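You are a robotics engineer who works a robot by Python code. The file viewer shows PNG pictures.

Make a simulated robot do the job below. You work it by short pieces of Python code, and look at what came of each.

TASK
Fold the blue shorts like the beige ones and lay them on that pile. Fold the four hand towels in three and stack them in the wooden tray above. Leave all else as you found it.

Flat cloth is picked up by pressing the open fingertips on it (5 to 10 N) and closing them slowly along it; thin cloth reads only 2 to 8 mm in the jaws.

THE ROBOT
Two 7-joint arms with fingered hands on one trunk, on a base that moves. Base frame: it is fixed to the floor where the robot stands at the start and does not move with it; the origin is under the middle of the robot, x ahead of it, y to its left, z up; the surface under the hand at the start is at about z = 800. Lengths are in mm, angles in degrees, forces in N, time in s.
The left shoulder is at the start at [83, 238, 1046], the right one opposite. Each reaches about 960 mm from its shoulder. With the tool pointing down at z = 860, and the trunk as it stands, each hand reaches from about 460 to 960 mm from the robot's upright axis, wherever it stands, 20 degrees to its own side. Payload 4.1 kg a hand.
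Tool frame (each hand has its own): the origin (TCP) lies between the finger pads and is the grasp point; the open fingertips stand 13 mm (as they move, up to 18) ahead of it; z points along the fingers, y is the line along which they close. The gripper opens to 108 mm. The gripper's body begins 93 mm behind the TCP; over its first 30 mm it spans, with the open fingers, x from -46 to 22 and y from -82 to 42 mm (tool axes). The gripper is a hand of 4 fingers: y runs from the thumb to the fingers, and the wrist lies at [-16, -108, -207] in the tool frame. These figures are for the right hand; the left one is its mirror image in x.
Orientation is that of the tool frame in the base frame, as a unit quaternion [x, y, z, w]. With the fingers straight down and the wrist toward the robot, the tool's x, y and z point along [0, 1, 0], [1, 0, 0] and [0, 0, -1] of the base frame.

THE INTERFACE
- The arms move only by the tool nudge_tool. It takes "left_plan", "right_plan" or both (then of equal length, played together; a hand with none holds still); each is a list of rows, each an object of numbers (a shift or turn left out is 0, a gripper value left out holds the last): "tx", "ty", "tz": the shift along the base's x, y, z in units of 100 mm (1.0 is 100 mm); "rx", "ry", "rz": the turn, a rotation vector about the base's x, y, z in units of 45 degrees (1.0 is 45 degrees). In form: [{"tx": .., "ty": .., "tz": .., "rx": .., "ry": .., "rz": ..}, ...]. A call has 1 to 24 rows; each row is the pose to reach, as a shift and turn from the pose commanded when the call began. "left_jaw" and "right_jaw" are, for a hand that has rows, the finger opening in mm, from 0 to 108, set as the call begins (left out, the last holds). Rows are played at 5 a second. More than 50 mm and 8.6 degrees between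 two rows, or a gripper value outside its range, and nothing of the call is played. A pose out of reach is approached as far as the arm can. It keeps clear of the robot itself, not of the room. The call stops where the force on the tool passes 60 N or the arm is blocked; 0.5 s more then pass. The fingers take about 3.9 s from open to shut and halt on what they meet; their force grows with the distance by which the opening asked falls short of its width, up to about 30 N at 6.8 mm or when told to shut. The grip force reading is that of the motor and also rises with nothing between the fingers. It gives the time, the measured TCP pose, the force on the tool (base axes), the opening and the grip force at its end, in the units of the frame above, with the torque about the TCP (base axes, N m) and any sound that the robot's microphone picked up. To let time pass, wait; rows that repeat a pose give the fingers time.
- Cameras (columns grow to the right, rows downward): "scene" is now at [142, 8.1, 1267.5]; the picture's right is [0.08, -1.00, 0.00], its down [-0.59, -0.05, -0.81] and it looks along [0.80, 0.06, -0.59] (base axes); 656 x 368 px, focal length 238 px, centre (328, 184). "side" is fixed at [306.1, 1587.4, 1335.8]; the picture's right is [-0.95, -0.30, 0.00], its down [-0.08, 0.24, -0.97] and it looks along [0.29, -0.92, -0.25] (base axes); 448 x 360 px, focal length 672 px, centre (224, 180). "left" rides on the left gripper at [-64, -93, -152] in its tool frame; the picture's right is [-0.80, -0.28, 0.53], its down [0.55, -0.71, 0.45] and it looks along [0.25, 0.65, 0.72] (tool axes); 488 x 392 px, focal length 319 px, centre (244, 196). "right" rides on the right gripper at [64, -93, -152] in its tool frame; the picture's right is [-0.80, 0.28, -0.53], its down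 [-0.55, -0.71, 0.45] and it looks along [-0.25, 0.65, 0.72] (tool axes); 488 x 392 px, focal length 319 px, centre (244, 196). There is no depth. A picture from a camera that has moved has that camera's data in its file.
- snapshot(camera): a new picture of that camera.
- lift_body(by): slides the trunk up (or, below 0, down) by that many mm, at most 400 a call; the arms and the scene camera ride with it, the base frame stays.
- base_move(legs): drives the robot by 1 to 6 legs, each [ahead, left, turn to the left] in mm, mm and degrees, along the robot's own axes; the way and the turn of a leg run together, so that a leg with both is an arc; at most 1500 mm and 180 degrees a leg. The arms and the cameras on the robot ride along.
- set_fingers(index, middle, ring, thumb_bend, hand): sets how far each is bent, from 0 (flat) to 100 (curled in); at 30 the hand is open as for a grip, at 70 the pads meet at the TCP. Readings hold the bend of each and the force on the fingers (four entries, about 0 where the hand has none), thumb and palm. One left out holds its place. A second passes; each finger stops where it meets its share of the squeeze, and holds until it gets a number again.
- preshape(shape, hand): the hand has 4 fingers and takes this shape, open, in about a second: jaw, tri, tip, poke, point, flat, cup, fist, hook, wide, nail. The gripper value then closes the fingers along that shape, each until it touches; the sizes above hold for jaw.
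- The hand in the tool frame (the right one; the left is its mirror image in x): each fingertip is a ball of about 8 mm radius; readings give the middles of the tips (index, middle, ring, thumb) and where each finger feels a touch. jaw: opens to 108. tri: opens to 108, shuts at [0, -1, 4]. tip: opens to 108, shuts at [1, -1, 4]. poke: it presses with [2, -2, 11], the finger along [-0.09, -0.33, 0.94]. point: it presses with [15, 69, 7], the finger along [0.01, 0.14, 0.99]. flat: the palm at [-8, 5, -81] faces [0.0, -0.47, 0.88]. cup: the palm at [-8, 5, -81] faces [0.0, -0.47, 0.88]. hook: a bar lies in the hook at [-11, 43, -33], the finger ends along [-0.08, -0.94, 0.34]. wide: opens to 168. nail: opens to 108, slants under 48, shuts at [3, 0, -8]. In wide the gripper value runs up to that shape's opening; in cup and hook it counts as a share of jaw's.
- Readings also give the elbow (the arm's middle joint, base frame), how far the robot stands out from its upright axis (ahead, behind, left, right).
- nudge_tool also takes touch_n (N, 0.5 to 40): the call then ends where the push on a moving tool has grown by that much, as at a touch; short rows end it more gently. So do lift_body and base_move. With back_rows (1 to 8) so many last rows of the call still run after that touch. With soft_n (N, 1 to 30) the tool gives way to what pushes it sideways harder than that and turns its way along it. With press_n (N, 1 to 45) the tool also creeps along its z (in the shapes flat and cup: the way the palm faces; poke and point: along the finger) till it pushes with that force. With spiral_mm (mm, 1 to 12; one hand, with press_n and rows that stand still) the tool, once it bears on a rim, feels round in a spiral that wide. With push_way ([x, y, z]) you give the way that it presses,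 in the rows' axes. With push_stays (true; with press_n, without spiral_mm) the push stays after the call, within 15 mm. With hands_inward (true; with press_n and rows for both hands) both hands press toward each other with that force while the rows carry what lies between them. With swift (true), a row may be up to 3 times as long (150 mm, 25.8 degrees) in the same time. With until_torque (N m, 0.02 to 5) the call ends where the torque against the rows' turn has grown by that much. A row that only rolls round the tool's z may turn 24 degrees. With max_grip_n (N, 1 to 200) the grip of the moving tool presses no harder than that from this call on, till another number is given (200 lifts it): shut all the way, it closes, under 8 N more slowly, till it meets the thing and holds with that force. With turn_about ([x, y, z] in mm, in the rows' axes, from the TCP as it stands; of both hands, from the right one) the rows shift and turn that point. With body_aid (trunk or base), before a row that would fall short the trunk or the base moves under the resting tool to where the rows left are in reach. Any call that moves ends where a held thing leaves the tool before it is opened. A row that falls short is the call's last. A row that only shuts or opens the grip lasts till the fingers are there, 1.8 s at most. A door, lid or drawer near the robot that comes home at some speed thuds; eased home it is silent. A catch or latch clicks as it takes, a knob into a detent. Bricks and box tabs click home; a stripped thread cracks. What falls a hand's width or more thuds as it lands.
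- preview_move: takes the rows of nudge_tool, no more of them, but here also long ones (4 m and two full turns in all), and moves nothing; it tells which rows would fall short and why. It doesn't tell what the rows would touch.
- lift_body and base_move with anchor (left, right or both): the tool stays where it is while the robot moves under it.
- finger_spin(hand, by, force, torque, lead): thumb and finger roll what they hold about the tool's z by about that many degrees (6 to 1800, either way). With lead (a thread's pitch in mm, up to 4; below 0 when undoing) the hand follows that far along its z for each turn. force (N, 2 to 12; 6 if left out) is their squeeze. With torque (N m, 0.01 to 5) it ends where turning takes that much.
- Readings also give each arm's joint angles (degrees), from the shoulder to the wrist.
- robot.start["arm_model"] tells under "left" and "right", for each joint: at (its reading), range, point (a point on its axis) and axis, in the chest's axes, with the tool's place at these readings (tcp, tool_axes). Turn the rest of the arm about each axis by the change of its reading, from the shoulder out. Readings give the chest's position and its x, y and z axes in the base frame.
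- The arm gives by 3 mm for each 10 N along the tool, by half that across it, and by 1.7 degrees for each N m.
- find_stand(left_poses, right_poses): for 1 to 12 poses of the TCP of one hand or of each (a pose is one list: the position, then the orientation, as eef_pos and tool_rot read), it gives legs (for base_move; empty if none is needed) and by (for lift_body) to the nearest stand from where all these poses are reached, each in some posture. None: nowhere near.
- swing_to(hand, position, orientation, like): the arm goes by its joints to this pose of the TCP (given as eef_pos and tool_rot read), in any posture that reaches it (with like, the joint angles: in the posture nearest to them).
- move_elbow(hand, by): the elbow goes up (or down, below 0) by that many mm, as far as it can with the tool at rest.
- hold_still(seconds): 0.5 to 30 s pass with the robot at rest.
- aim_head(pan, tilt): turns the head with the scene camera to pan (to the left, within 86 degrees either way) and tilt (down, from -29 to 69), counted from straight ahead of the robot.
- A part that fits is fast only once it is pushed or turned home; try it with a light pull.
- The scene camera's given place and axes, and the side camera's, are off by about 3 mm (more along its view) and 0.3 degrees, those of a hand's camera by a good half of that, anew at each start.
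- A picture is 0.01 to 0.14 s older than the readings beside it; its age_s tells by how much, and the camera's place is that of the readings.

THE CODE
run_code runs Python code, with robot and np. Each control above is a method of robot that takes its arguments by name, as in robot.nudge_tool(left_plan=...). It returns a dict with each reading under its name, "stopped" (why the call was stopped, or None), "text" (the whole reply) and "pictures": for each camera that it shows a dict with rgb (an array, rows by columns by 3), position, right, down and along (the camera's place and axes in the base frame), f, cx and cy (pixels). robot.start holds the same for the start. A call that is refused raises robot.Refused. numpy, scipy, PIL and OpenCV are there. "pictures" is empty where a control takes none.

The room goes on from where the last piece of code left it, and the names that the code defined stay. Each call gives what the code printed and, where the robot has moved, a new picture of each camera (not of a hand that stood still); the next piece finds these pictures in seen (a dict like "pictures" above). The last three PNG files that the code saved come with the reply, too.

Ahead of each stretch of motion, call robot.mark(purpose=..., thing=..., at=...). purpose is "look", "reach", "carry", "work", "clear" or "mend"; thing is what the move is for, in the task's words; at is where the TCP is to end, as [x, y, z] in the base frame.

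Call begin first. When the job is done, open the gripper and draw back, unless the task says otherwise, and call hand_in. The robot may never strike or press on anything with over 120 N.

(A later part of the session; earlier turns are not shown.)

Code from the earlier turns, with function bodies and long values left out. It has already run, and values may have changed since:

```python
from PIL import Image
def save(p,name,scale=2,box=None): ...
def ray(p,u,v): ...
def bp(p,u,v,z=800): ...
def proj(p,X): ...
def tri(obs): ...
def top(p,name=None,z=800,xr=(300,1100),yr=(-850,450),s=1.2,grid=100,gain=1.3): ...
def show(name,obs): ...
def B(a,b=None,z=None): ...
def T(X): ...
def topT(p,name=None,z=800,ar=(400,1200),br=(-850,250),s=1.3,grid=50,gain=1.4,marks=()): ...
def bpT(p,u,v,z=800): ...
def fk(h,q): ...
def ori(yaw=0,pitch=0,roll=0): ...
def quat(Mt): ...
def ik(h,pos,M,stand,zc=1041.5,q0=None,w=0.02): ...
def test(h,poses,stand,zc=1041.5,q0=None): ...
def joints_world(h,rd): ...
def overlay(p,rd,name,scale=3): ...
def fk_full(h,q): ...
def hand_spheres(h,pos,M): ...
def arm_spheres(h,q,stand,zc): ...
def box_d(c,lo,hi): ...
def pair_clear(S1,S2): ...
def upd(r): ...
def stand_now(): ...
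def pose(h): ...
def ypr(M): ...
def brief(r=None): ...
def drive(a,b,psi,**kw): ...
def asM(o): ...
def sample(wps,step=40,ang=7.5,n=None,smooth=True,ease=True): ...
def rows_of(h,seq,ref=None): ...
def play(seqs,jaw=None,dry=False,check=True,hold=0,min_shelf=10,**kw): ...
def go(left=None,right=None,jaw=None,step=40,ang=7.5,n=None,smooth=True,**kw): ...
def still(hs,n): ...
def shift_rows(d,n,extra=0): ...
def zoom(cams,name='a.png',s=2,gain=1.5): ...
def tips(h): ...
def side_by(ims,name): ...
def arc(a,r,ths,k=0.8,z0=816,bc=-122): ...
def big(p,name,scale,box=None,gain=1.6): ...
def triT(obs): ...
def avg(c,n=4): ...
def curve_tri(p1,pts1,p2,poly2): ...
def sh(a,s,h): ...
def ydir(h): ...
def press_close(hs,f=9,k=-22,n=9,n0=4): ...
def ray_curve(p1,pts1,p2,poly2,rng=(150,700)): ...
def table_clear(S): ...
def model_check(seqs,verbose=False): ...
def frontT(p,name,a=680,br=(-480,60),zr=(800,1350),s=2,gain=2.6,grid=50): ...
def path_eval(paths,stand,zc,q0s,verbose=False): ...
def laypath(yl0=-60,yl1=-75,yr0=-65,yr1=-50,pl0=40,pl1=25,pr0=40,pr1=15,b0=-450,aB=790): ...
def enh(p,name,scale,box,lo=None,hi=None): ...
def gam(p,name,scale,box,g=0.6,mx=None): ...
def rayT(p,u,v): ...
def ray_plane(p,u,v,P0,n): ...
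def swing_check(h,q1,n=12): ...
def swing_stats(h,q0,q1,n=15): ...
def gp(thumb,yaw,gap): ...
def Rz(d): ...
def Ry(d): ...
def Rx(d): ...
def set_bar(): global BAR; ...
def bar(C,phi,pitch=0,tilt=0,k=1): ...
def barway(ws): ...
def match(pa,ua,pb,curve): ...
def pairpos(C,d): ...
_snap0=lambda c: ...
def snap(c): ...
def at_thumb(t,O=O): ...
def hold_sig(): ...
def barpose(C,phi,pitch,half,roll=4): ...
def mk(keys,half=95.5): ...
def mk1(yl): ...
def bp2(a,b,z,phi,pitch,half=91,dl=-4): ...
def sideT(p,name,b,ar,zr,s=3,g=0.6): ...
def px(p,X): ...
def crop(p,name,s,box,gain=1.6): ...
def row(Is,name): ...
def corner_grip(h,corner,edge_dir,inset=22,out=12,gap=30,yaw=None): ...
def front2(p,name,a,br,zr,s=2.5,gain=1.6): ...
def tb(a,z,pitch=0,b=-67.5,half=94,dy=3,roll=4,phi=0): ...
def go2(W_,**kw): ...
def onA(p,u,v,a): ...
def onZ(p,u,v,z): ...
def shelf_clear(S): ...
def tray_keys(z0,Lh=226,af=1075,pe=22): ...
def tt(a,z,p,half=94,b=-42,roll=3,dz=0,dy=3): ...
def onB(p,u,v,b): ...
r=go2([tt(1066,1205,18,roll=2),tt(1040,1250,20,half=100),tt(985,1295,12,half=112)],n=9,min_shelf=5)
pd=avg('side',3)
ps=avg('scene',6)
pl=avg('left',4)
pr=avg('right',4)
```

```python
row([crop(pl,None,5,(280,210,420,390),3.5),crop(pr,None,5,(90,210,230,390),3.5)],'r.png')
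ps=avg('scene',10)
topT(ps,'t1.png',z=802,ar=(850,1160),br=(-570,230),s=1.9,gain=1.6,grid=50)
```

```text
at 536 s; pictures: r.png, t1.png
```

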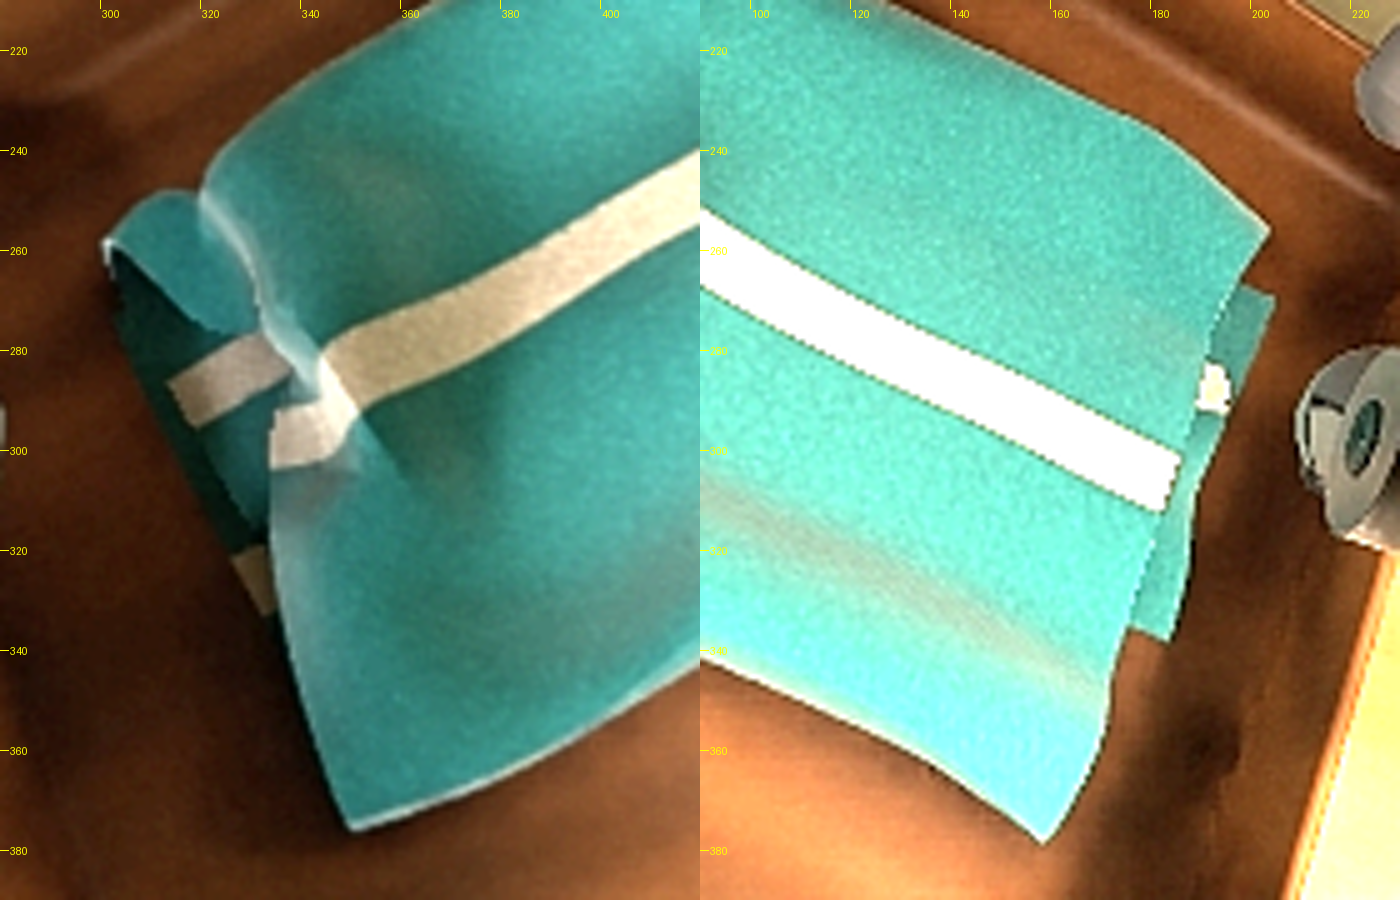

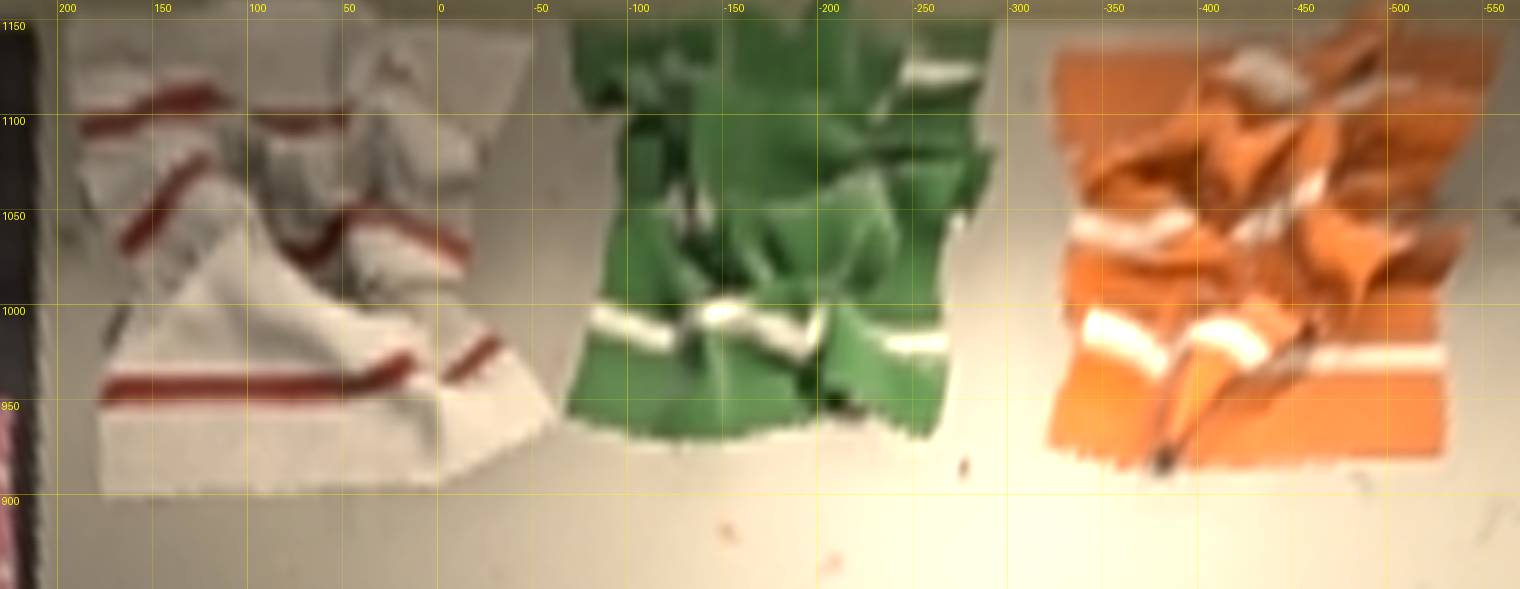

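```python
q0={'left':np.array([62,29,-82,72,36,-46,70.]),'right':np.array([61,29,-78,68,42,-43,56.])}
cases={'white':((930,154,0),(978,-30,22),60),'green':((968,-92,-10),(960,-236,10),-165),'orange':((955,-345,-10),(952,-507,4),-425)}
for nm,(l,rr,bb) in cases.items():
    for st in[(100,-46,0),(100,bb,0),(140,bb,0)]:
        for zc in(1120,1200,1280):
            P={'left':[((l[0],l[1],z),(l[2],2,-1)) for z in(840,815)]+[((l[0]+15,l[1],815),(l[2],2,-1))],'right':[((rr[0],rr[1],z),(rr[2],2,1)) for z in(840,815)]+[((rr[0]+15,rr[1],815),(rr[2],2,1))]}
            print(nm,st,zc,path_eval(P,st,zc,q0))
```

```text
white (100, -46, 0) 1120 {'err': 11, 'jm': 19, 'body': 514, 'shelf': 15, 'pair': 57, 'table': 111}
white (100, -46, 0) 1200 {'err': 26, 'jm': 19, 'body': 502, 'shelf': 19, 'pair': 57, 'table': 111}
white (100, -46, 0) 1280 {'err': 49, 'jm': 19, 'body': 486, 'shelf': 32, 'pair': 59, 'table': 111}
white (100, 60, 0) 1120 {'err': 0, 'jm': 34, 'body': 543, 'shelf': 15, 'pair': 57, 'table': 111}
white (100, 60, 0) 1200 {'err': 9, 'jm': 19, 'body': 532, 'shelf': 15, 'pair': 55, 'table': 111}
white (100, 60, 0) 1280 {'err': 32, 'jm': 19, 'body': 511, 'shelf': 20, 'pair': 54, 'table': 111}
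white (140, 60, 0) 1120 {'err': 0, 'jm': 52, 'body': 536, 'shelf': 15, 'pair': 57, 'table': 111}
white (140, 60, 0) 1200 {'err': 0, 'jm': 47, 'body': 526, 'shelf': 15, 'pair': 57, 'table': 111}
white (140, 60, 0) 1280 {'err': 0, 'jm': 25, 'body': 509, 'shelf': 15, 'pair': 57, 'table': 111}
green (100, -46, 0) 1120 {'err': 7, 'jm': 19, 'body': 498, 'shelf': 27, 'pair': 8, 'table': 111}
green (100, -46, 0) 1200 {'err': 22, 'jm': 19, 'body': 485, 'shelf': 30, 'pair': 9, 'table': 111}
green (100, -46, 0) 1280 {'err': 45, 'jm': 19, 'body': 470, 'shelf': 32, 'pair': 18, 'table': 111}
green (100, -165, 0) 1120 {'err': 0, 'jm': 44, 'body': 544, 'shelf': 27, 'pair': 8, 'table': 111}
green (100, -165, 0) 1200 {'err': 0, 'jm': 28, 'body': 526, 'shelf': 27, 'pair': 8, 'table': 111}
green (100, -165, 0) 1280 {'err': 20, 'jm': 19, 'body': 502, 'shelf': 27, 'pair': 8, 'table': 111}
green (140, -165, 0) 1120 {'err': 0, 'jm': 52, 'body': 540, 'shelf': 27, 'pair': 8, 'table': 111}
green (140, -165, 0) 1200 {'err': 0, 'jm': 47, 'body': 528, 'shelf': 27, 'pair': 8, 'table': 111}
green (140, -165, 0) 1280 {'err': 0, 'jm': 38, 'body': 509, 'shelf': 27, 'pair': 8, 'table': 111}
orange (100, -46, 0) 1120 {'err': 98, 'jm': 7, 'body': 428, 'shelf': 41, 'pair': 78, 'table': 111}
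orange (100, -46, 0) 1200 {'err': 114, 'jm': 5, 'body': 419, 'shelf': 41, 'pair': 85, 'table': 111}
orange (100, -46, 0) 1280 {'err': 137, 'jm': 3, 'body': 407, 'shelf': 49, 'pair': 87, 'table': 116}
orange (100, -425, 0) 1120 {'err': 0, 'jm': 47, 'body': 543, 'shelf': 36, 'pair': 14, 'table': 111}
orange (100, -425, 0) 1200 {'err': 0, 'jm': 41, 'body': 530, 'shelf': 36, 'pair': 14, 'table': 111}
orange (100, -425, 0) 1280 {'err': 8, 'jm': 19, 'body': 502, 'shelf': 36, 'pair': 14, 'table': 111}
orange (140, -425, 0) 1120 {'err': 0, 'jm': 53, 'body': 538, 'shelf': 36, 'pair': 14, 'table': 111}
orange (140, -425, 0) 1200 {'err': 0, 'jm': 49, 'body': 525, 'shelf': 36, 'pair': 14, 'table': 111}
orange (140, -425, 0) 1280 {'err': 0, 'jm': 41, 'body': 507, 'shelf': 36, 'pair': 14, 'table': 111}
at 536 s; pictures: none, as the robot has not moved
```

```python
robot.mark(purpose='reach',thing='green hand towel (near corners)',at=B(968,-92,815).tolist())
r=go2([tt(850,1290,8,half=104,b=-46),tt(785,1180,6,half=95,b=-46,dy=5),tt(800,1060,4,half=88,b=-46,dy=7),tt(835,1012,4,half=84,b=-46,dy=8)],jaw=34,n=15)
r=upd(robot.lift_body(by=-125));r=drive(135,-165,0);brief(r)
pl=avg('left',4);pr=avg('right',4)
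row([topT(p,None,z=802,ar=(880,1160),br=(-320,-20),s=2.5,gain=1.6,grid=20) for p in(pl,pr)],'t1.png')
row([crop(pl,None,1.6,(0,0,488,392),1.6),crop(pr,None,1.6,(0,0,488,392),1.6)],'r.png')
```

```text
15 rows {'shelf': 13, 'pair': 35, 'table': 305, 'err': 0} reach ok
stopped: None | t 544.2 {}
left [870.9 -85.8 886. ] ypr [-8.3  4.  -3.2] F [-0.2 -1.6  0.3] gap 34.6 grip 0.1 ff [0.0, 0.0, 0.0, 0.0, 0.1, 0.1] q [ 65.  41. -82.  94.  31. -55.  81.]
right [ 870.1 -253.1  885.2] ypr [7.4 4.  3.3] F [1.4 1.3 0.5] gap 34.4 grip 0.0 ff [0.1, 0.1, 0.0, 0.0, 0.0, 0.0] q [ 61.  40. -77.  94.  30. -58.  77.]
stand [ 134.5 -162.1   -0.2] 1246.0
at 544 s; pictures: scene, right, left, side, t1.png, r.png
```

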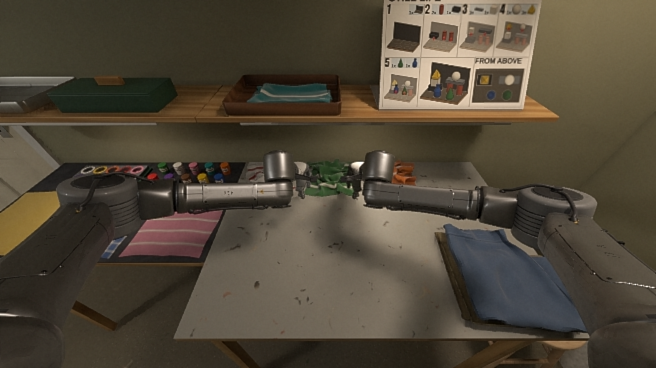

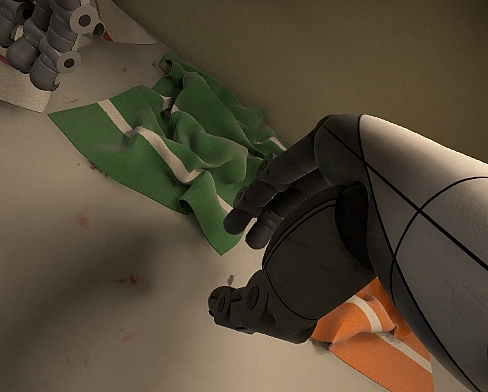

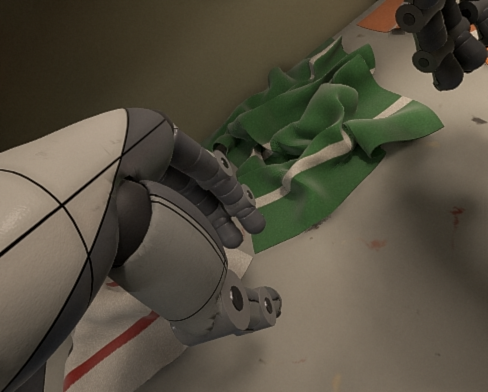

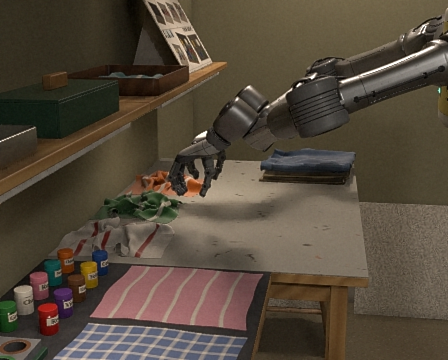

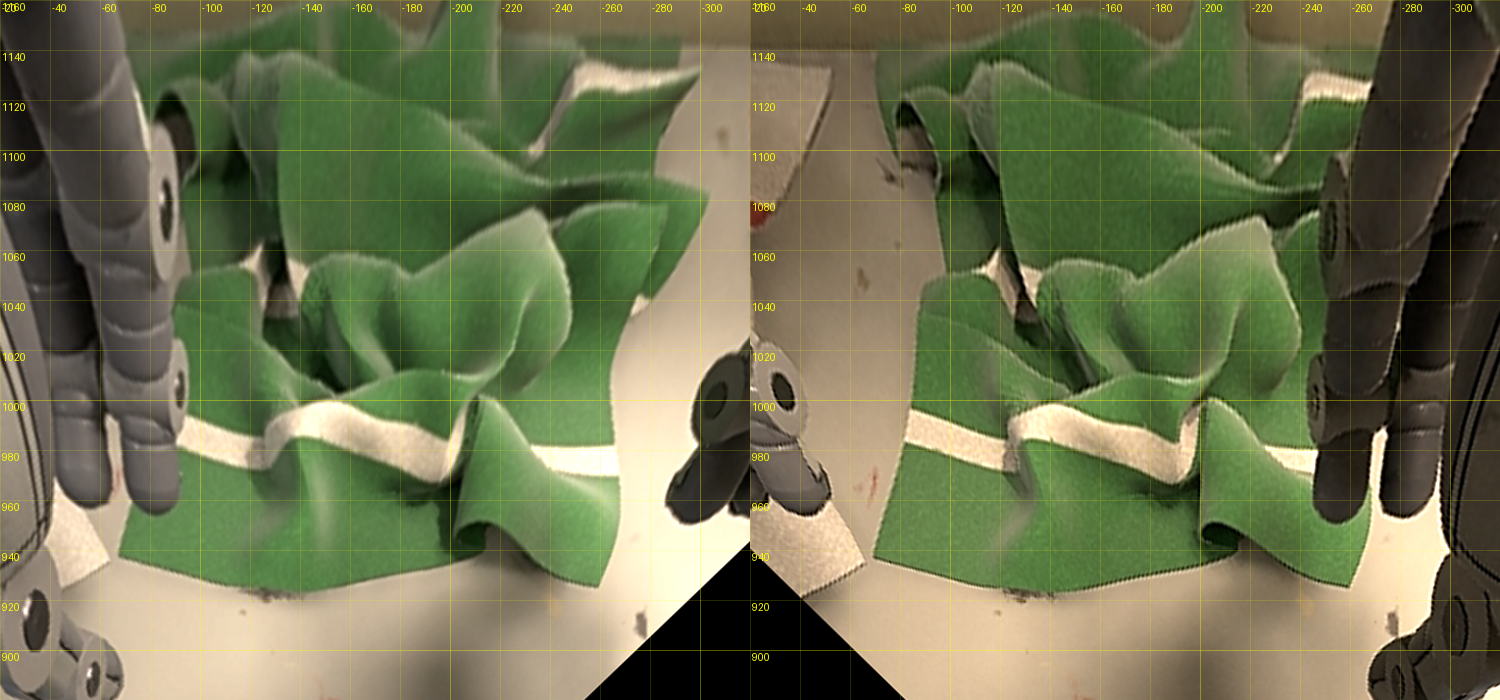

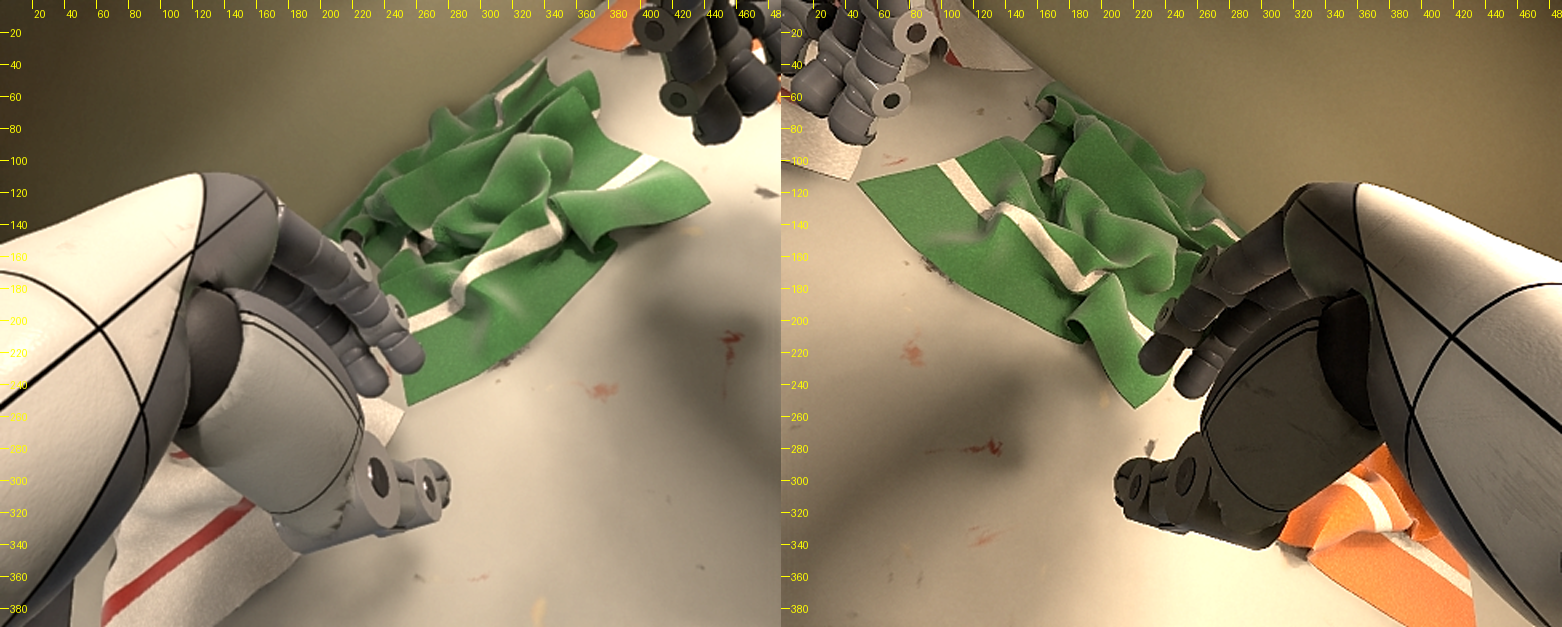

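```python
brief()
ps=avg('scene',6);pl=avg('left',4);pr=avg('right',4)
topT(ps,'a.png',z=802,ar=(800,1180),br=(-560,220),s=1.8,gain=1.8)
I1=topT(pl,None,z=802,ar=(860,1120),br=(-200,0),s=3,gain=1.6,grid=20)
I2=topT(pr,None,z=802,ar=(860,1120),br=(-340,-140),s=3,gain=1.6,grid=20)
row([I1,I2],'b.png')
row([Image.fromarray(pl['rgb']).resize((732,588)),Image.fromarray(pr['rgb']).resize((732,588))],'c.png')
```

```text
left [870.9 -85.8 886. ] ypr [-8.3  4.  -3.2] F [-0.2 -1.6  0.3] gap 34.6 grip 0.1 ff [0.0, 0.0, 0.0, 0.0, 0.1, 0.1] q [ 65.  41. -82.  94.  31. -55.  81.]
right [ 870.1 -253.1  885.2] ypr [7.4 4.  3.3] F [1.4 1.3 0.5] gap 34.4 grip 0.0 ff [0.1, 0.1, 0.0, 0.0, 0.0, 0.0] q [ 61.  40. -77.  94.  30. -58.  77.]
stand [ 134.5 -162.1   -0.2] 1246.0
at 544 s; pictures: a.png, b.png, c.png
```

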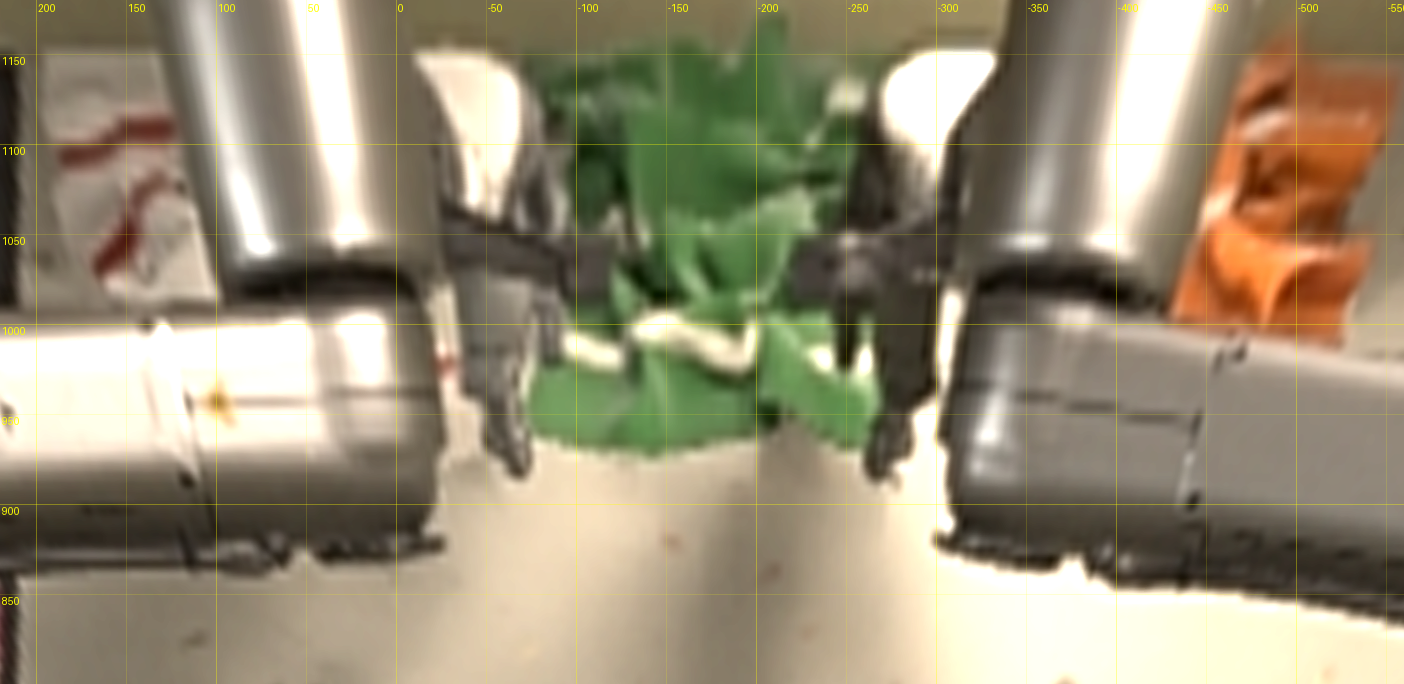

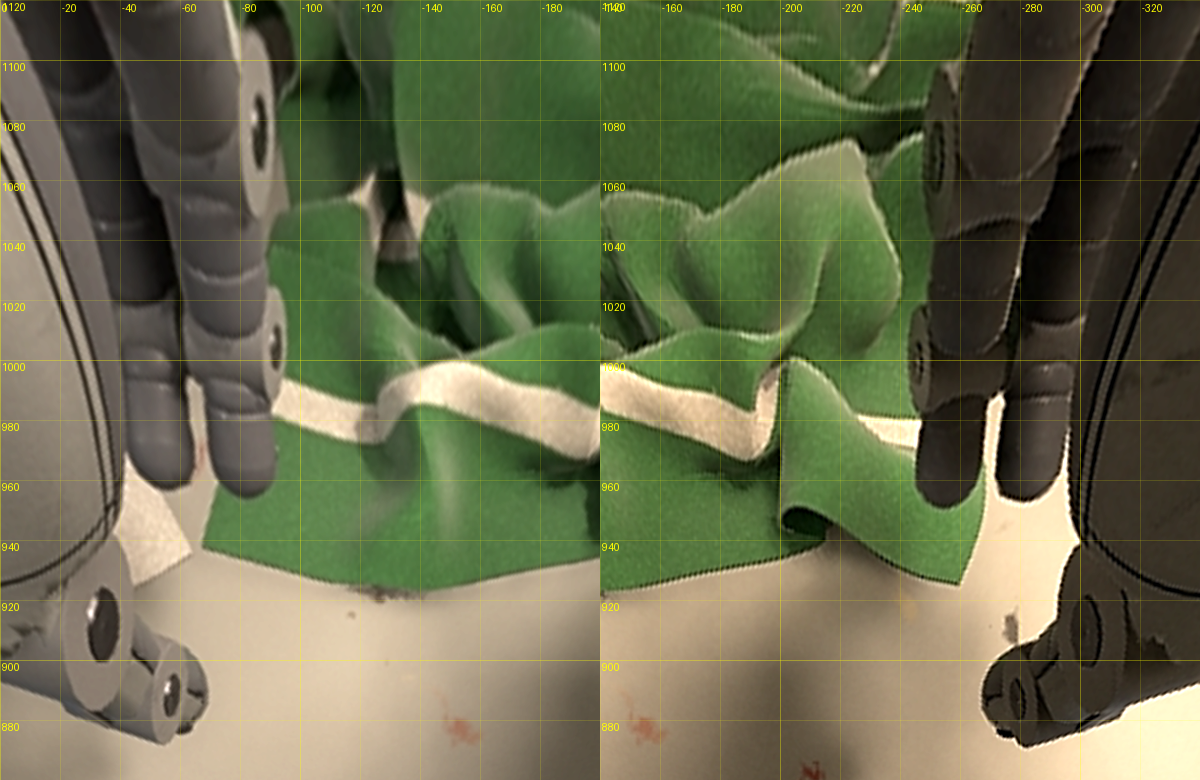

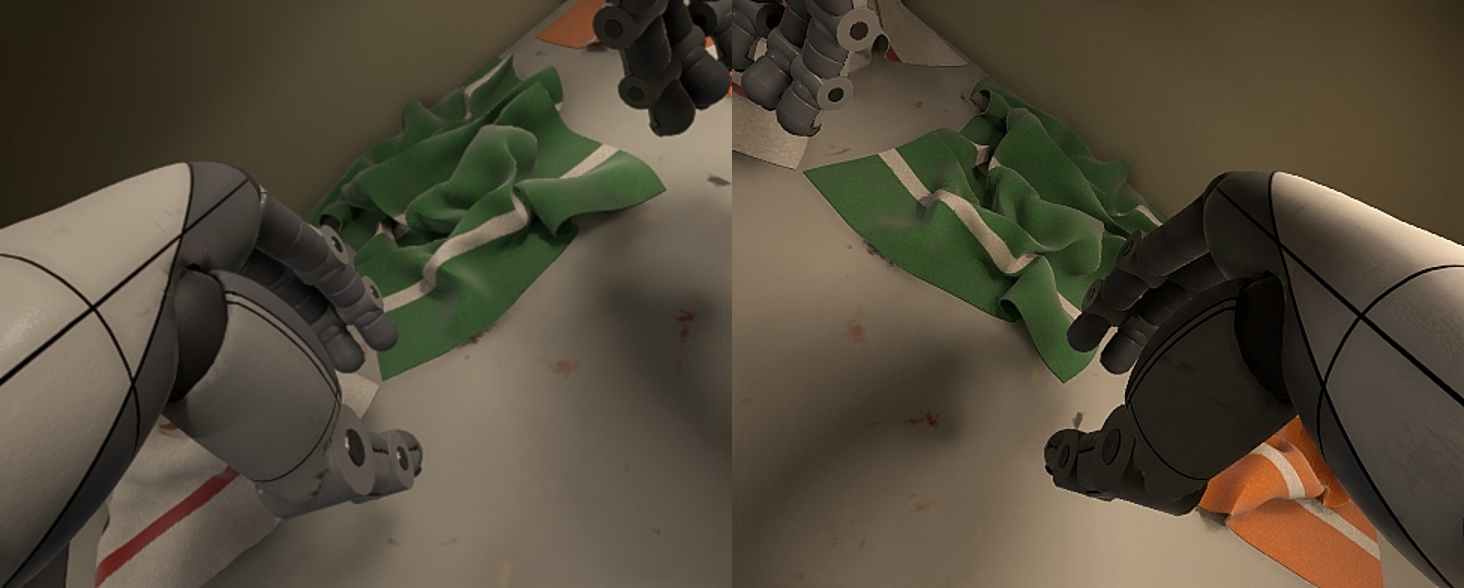

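```python
gl=gp((938.5,-92),-12,34);gr=gp((937,-243),9,34);print(gl,gr)
oL=ori(-12,2,-2);oR=ori(9,2,2)
WL=[((gl[0]-25,gl[1]+3,868),oL),((gl[0]-2,gl[1],842),oL),((gl[0],gl[1],819),oL)]
WR=[((gr[0]-25,gr[1]-3,868),oR),((gr[0]-2,gr[1],842),oR),((gr[0],gr[1],819),oR)]
go(left=WL,right=WR,dry=True)
```

```text
[963.  -97.2] [ 961.7 -239.1]
4 rows {'shelf': 28, 'pair': 12, 'table': 114, 'err': 0} reach ok
at 544 s; pictures: scene, side
```

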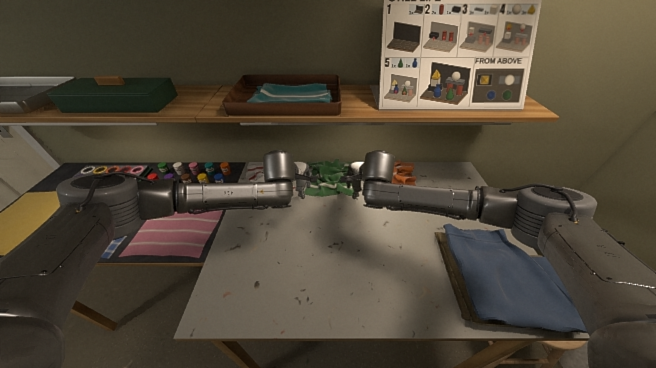

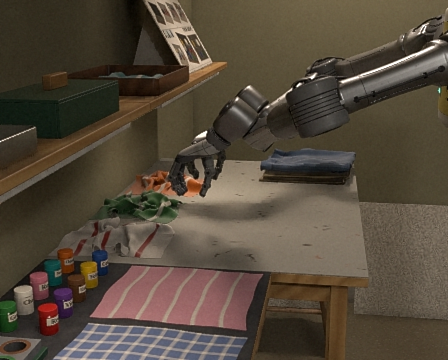

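```python
robot.mark(purpose='reach',thing='green hand towel',at=B(gl[0],gl[1],817).tolist())
r=go(left=WL,right=WR,n=6);brief(r)
print(np.round(tips('left')),np.round(tips('right')))
pl=avg('left',3);pr=avg('right',3)
row([crop(pl,None,3.2,(150,130,370,350),1.7),crop(pr,None,3.2,(118,130,338,350),1.7)],'a.png')
```

```text
6 rows {'shelf': 25, 'pair': 12, 'table': 114, 'err': 0} reach ok
stopped: None | t 546.4 {}
left [961.6 -96.4 819.3] ypr [-11.8   2.1  -2.1] F [ 0.7 -0.4 -0.6] gap 34.6 grip 0.0 ff [0.1, 0.0, 0.0, 0.1, 0.0, 0.0] q [ 68.  25. -86.  60.  45. -38.  62.]
right [ 960.1 -238.4  819.1] ypr [9.1 2.1 2. ] F [1.  1.9 0.7] gap 34.4 grip 0.1 ff [0.0, 0.0, 0.1, 0.1, 0.1, 0.0] q [ 65.  25. -81.  60.  41. -42.  62.]
stand [ 134.5 -162.    -0.2] 1246.2
[[ 983. -111.  817.]
 [ 988.  -93.  816.]
 [ 992.  -74.  819.]
 [ 936.  -90.  815.]] [[ 984. -225.  817.]
 [ 986. -244.  815.]
 [ 990. -261.  820.]
 [ 935. -244.  815.]]
at 546 s; pictures: scene, right, left, side, a.png
```

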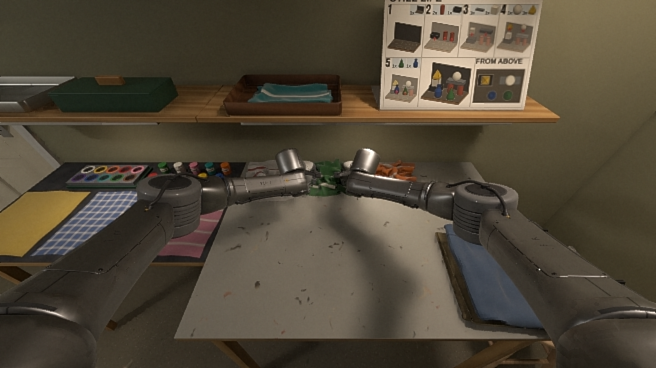

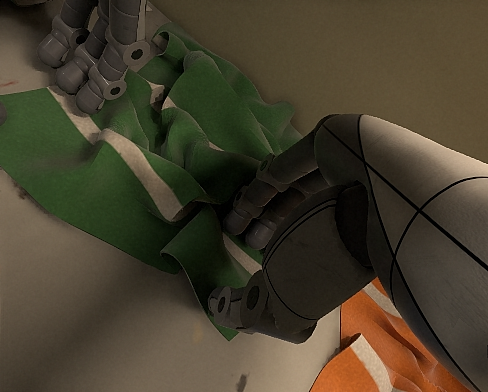

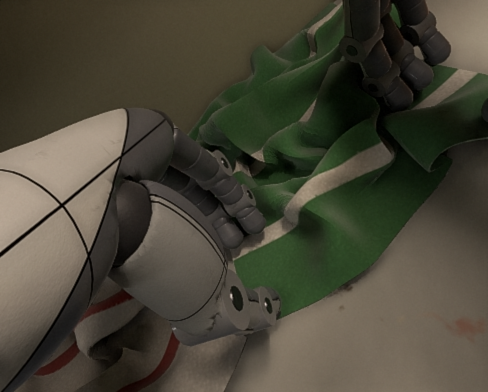

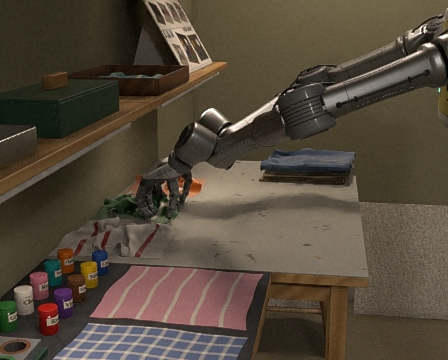

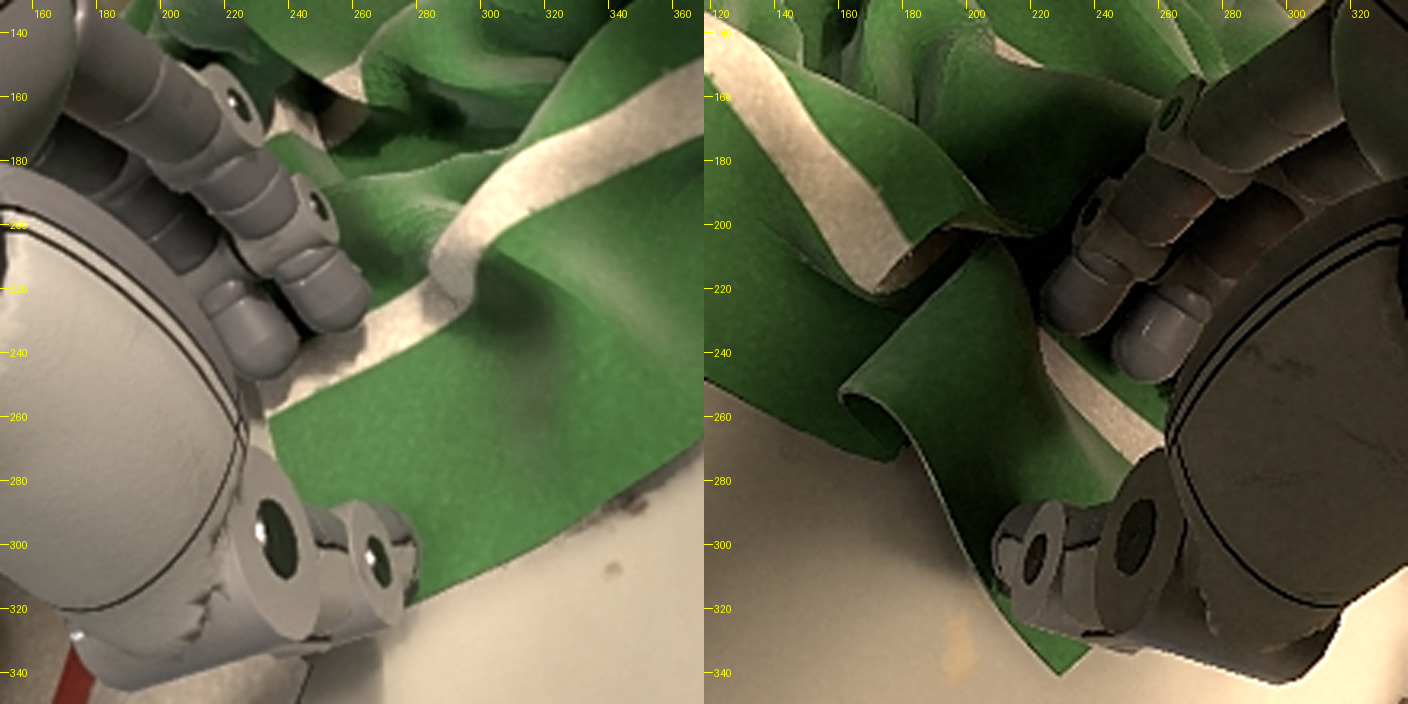

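```python
def press_close2(hs,f=8,k=15,n=8,n0=4,pre=None):
    pl_={}
    for h in hs:
        d=np.array(pre[h] if pre else (0,0,0),float);pl_[h+'_plan']=shift_rows(d,1,n0-1)
    r=upd(robot.nudge_tool(**pl_,press_n=f));brief(r);print([np.round(tips(h)) for h in hs])
    kk=k if isinstance(k,dict) else {h:k for h in hs}
    r=upd(robot.nudge_tool(**{h+'_plan':shift_rows(ydir(h)*kk[h],n,1) for h in hs},**{h+'_jaw':0 for h in hs},press_n=f));brief(r)
    hold_sig();return r
robot.mark(purpose='work',thing='green hand towel',at=B(gl[0]+15,gl[1]-3,812).tolist())
r=press_close2(['left','right'],f=8,k=15,n=8,n0=4,pre={'left':(2.5,-0.5,-2),'right':(2,0,-2)})
pl=avg('left',3);pr=avg('right',3)
row([crop(pl,None,3.2,(150,130,370,350),1.7),crop(pr,None,3.2,(118,130,338,350),1.7)],'a.png')
```

```text
stopped: None | t 547.4 {}
left [963.9 -97.5 813.8] ypr [-12.    2.   -2.2] F [-0.3 -0.2 10.5] gap 35.5 grip 0.0 ff [0.0, 0.0, 0.0, 0.1, 0.0, 0.1] q [ 67.  24. -86.  57.  47. -37.  60.]
right [ 962.1 -237.6  814.3] ypr [9.1 1.9 1.9] F [-1.2  0.1  7.9] gap 34.9 grip 0.2 ff [0.1, 0.1, 0.1, 0.0, 0.0, 0.0] q [ 65.  24. -81.  57.  43. -41.  60.]
stand [ 134.4 -162.    -0.2] 1246.5
[array([[ 985., -112.,  811.],
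       [ 991.,  -94.,  810.],
       [ 995.,  -75.,  813.],
       [ 939.,  -91.,  810.]]), array([[ 986., -225.,  812.],
       [ 988., -243.,  810.],
       [ 992., -260.,  815.],
       [ 937., -243.,  811.]])]
stopped: None | t 549.7 {}
left [ 979.2 -100.9  813.5] ypr [-12.    2.1  -2.1] F [-0.5 -0.7  6.6] gap 0.0 grip 29.7 ff [0.1, 0.1, 0.0, 0.0, 0.1, 0.0] q [ 68.  20. -86.  50.  51. -35.  56.]
right [ 977.5 -235.4  814.6] ypr [9.1 2.  2. ] F [-1.5  0.4  7.3] gap 0.0 grip 29.9 ff [0.0, 0.0, 0.1, 0.1, 0.0, 0.0] q [ 66.  21. -81.  51.  46. -39.  56.]
stand [ 134.5 -162.    -0.2] 1246.2
left [16.1 15.8 30.1] right [14.7 14.8 29.8]
at 550 s; pictures: scene, right, left, side, a.png
```

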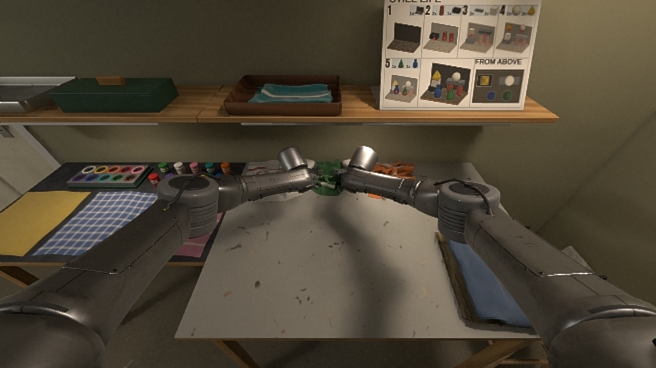

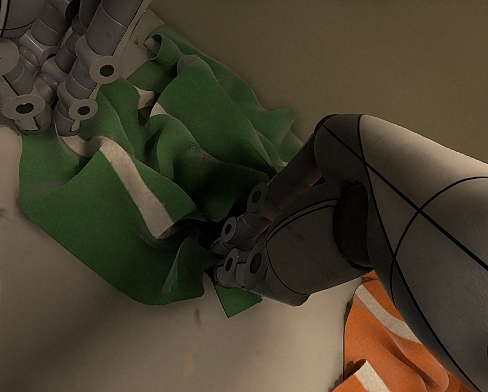

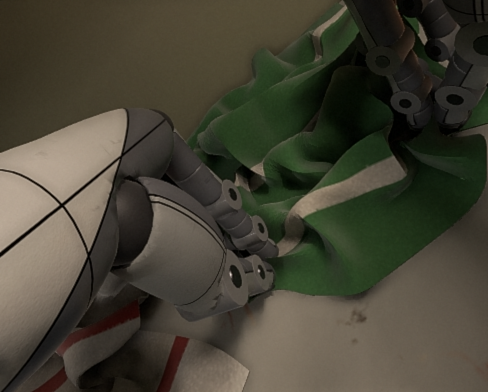

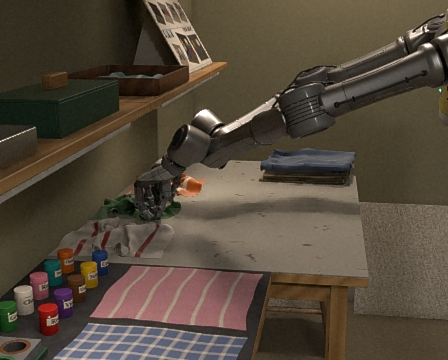

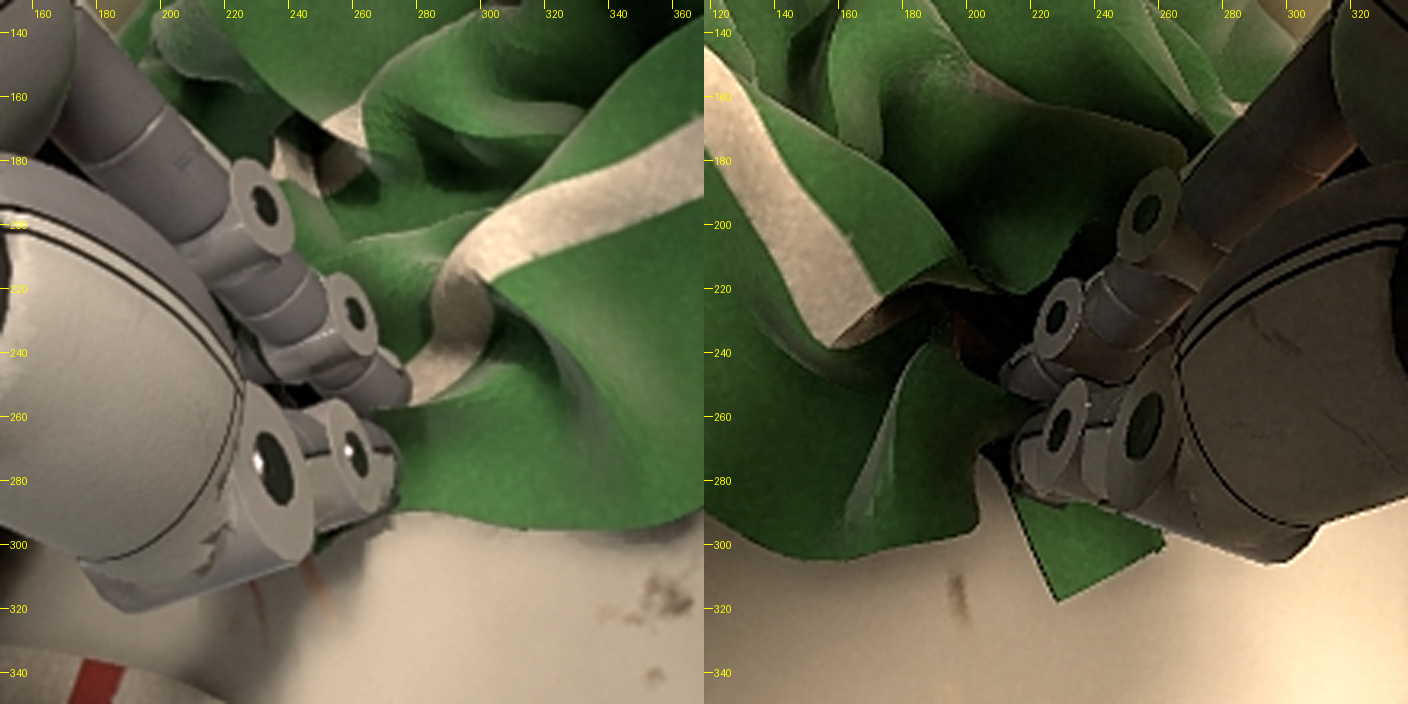

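```python
robot.mark(purpose='work',thing='green hand towel',at=B(780,-97,1020).tolist())
W=[((( 972,-100,832),ori(-11,2,-2.5)),((970,-240,832),ori(8,2,2.5))),
   tb(930,868,2,b=-174,half=80,dy=7,roll=3),tb(850,935,2,b=-183,half=87,dy=4),tb(780,1020,2,b=-187,half=90)]
r=go2(W,step=32);brief(r);hold_sig()
pl=avg('left',3);pr=avg('right',3);ps=avg('scene',4)
row([Image.fromarray(gam(pl['rgb']) if False else np.clip(pl['rgb']*1.6,0,255).astype(np.uint8)).resize((683,549)),Image.fromarray(np.clip(pr['rgb']*1.6,0,255).astype(np.uint8)).resize((683,549))],'a.png')
crop(ps,'b.png',4,(230,90,450,250),1.6)
```

```text
10 rows {'shelf': 31, 'pair': 18, 'table': 150, 'err': 0} reach ok
stopped: None | t 552.3 {}
left [ 779.7  -96.2 1016.7] ypr [-3.   2.  -4.1] F [ 0.2 -1.1 -0.2] gap 0.0 grip 29.9 ff [0.0, 0.0, 0.0, 0.0, 0.0, 0.1] q [ 73.  49. -76. 120.  41. -77.  91.]
right [ 779.1 -277.6 1017.1] ypr [3.1 2.1 4.2] F [-0.3  1.3 -1.2] gap 0.0 grip 30.2 ff [0.0, 0.0, 0.1, 0.1, 0.0, 0.1] q [ 66.  54. -70. 122.  41. -76.  84.]
stand [ 134.4 -162.    -0.2] 1245.8
left [14.7 15.9 30.6] right [14.7 14.8 29.8]
at 553 s; pictures: scene, right, left, side, a.png, b.png
```

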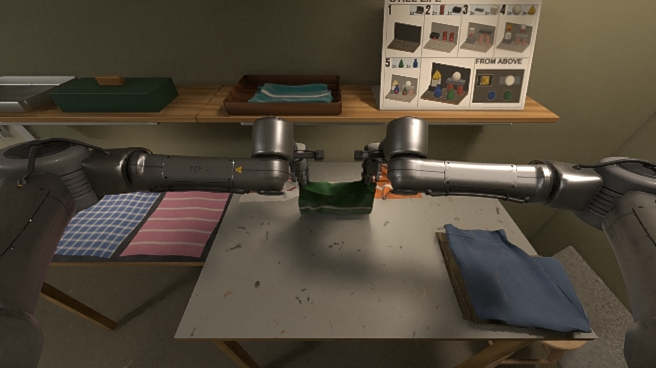

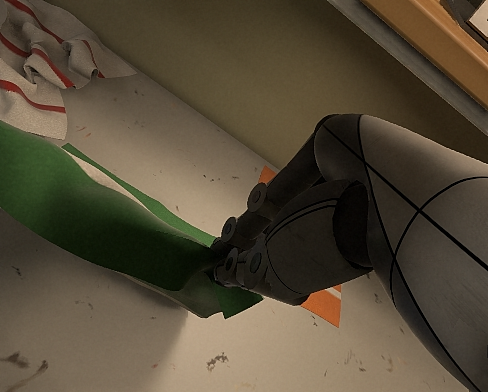

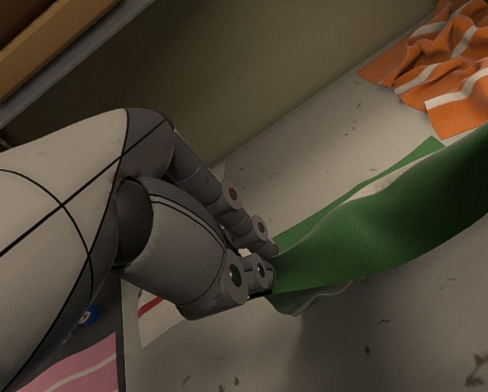

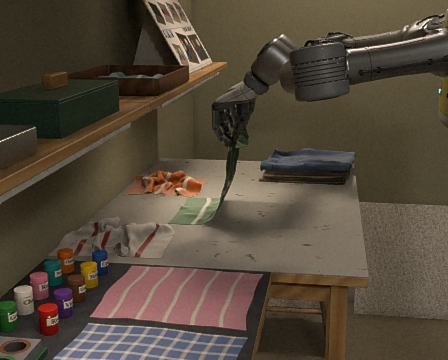

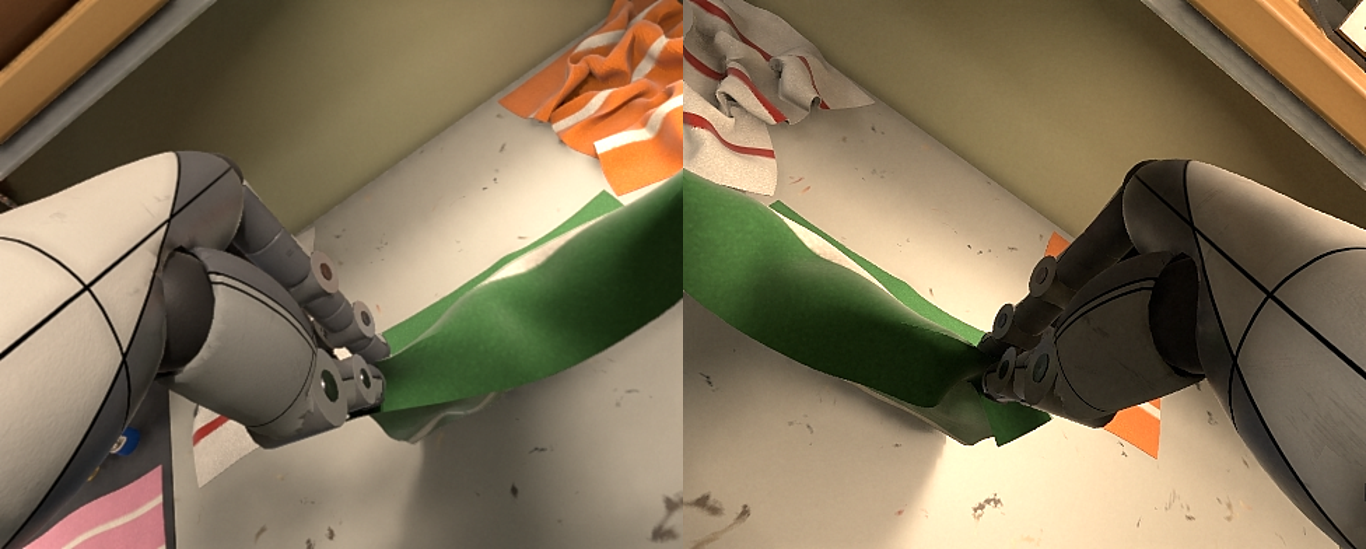

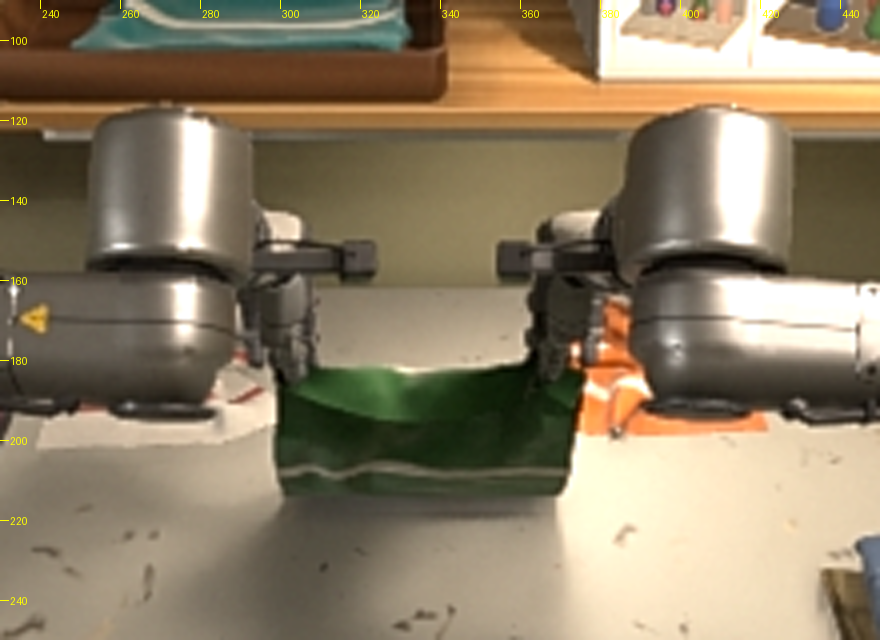

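```python
I1=topT(pl,None,z=802,ar=(760,1000),br=(-360,-20),s=2,gain=1.6,grid=20)
I2=topT(pr,None,z=802,ar=(760,1000),br=(-360,-20),s=2,gain=1.6,grid=20)
row([I1,I2],'a.png')
print(bpT(pl,432,135.7,802),bpT(pr,67.8,143,802))
pd=avg('side',4);sideT(pd,'b.png',-70,(650,1000),(780,1080),s=2.5)
front2(ps,'c.png',775,(-340,-30),(880,1060),s=3.5,gain=2.2)
```

```text
[ 937. -314.  802.] [934.1 -71.1 802. ]
at 553 s; pictures: a.png, b.png, c.png
```

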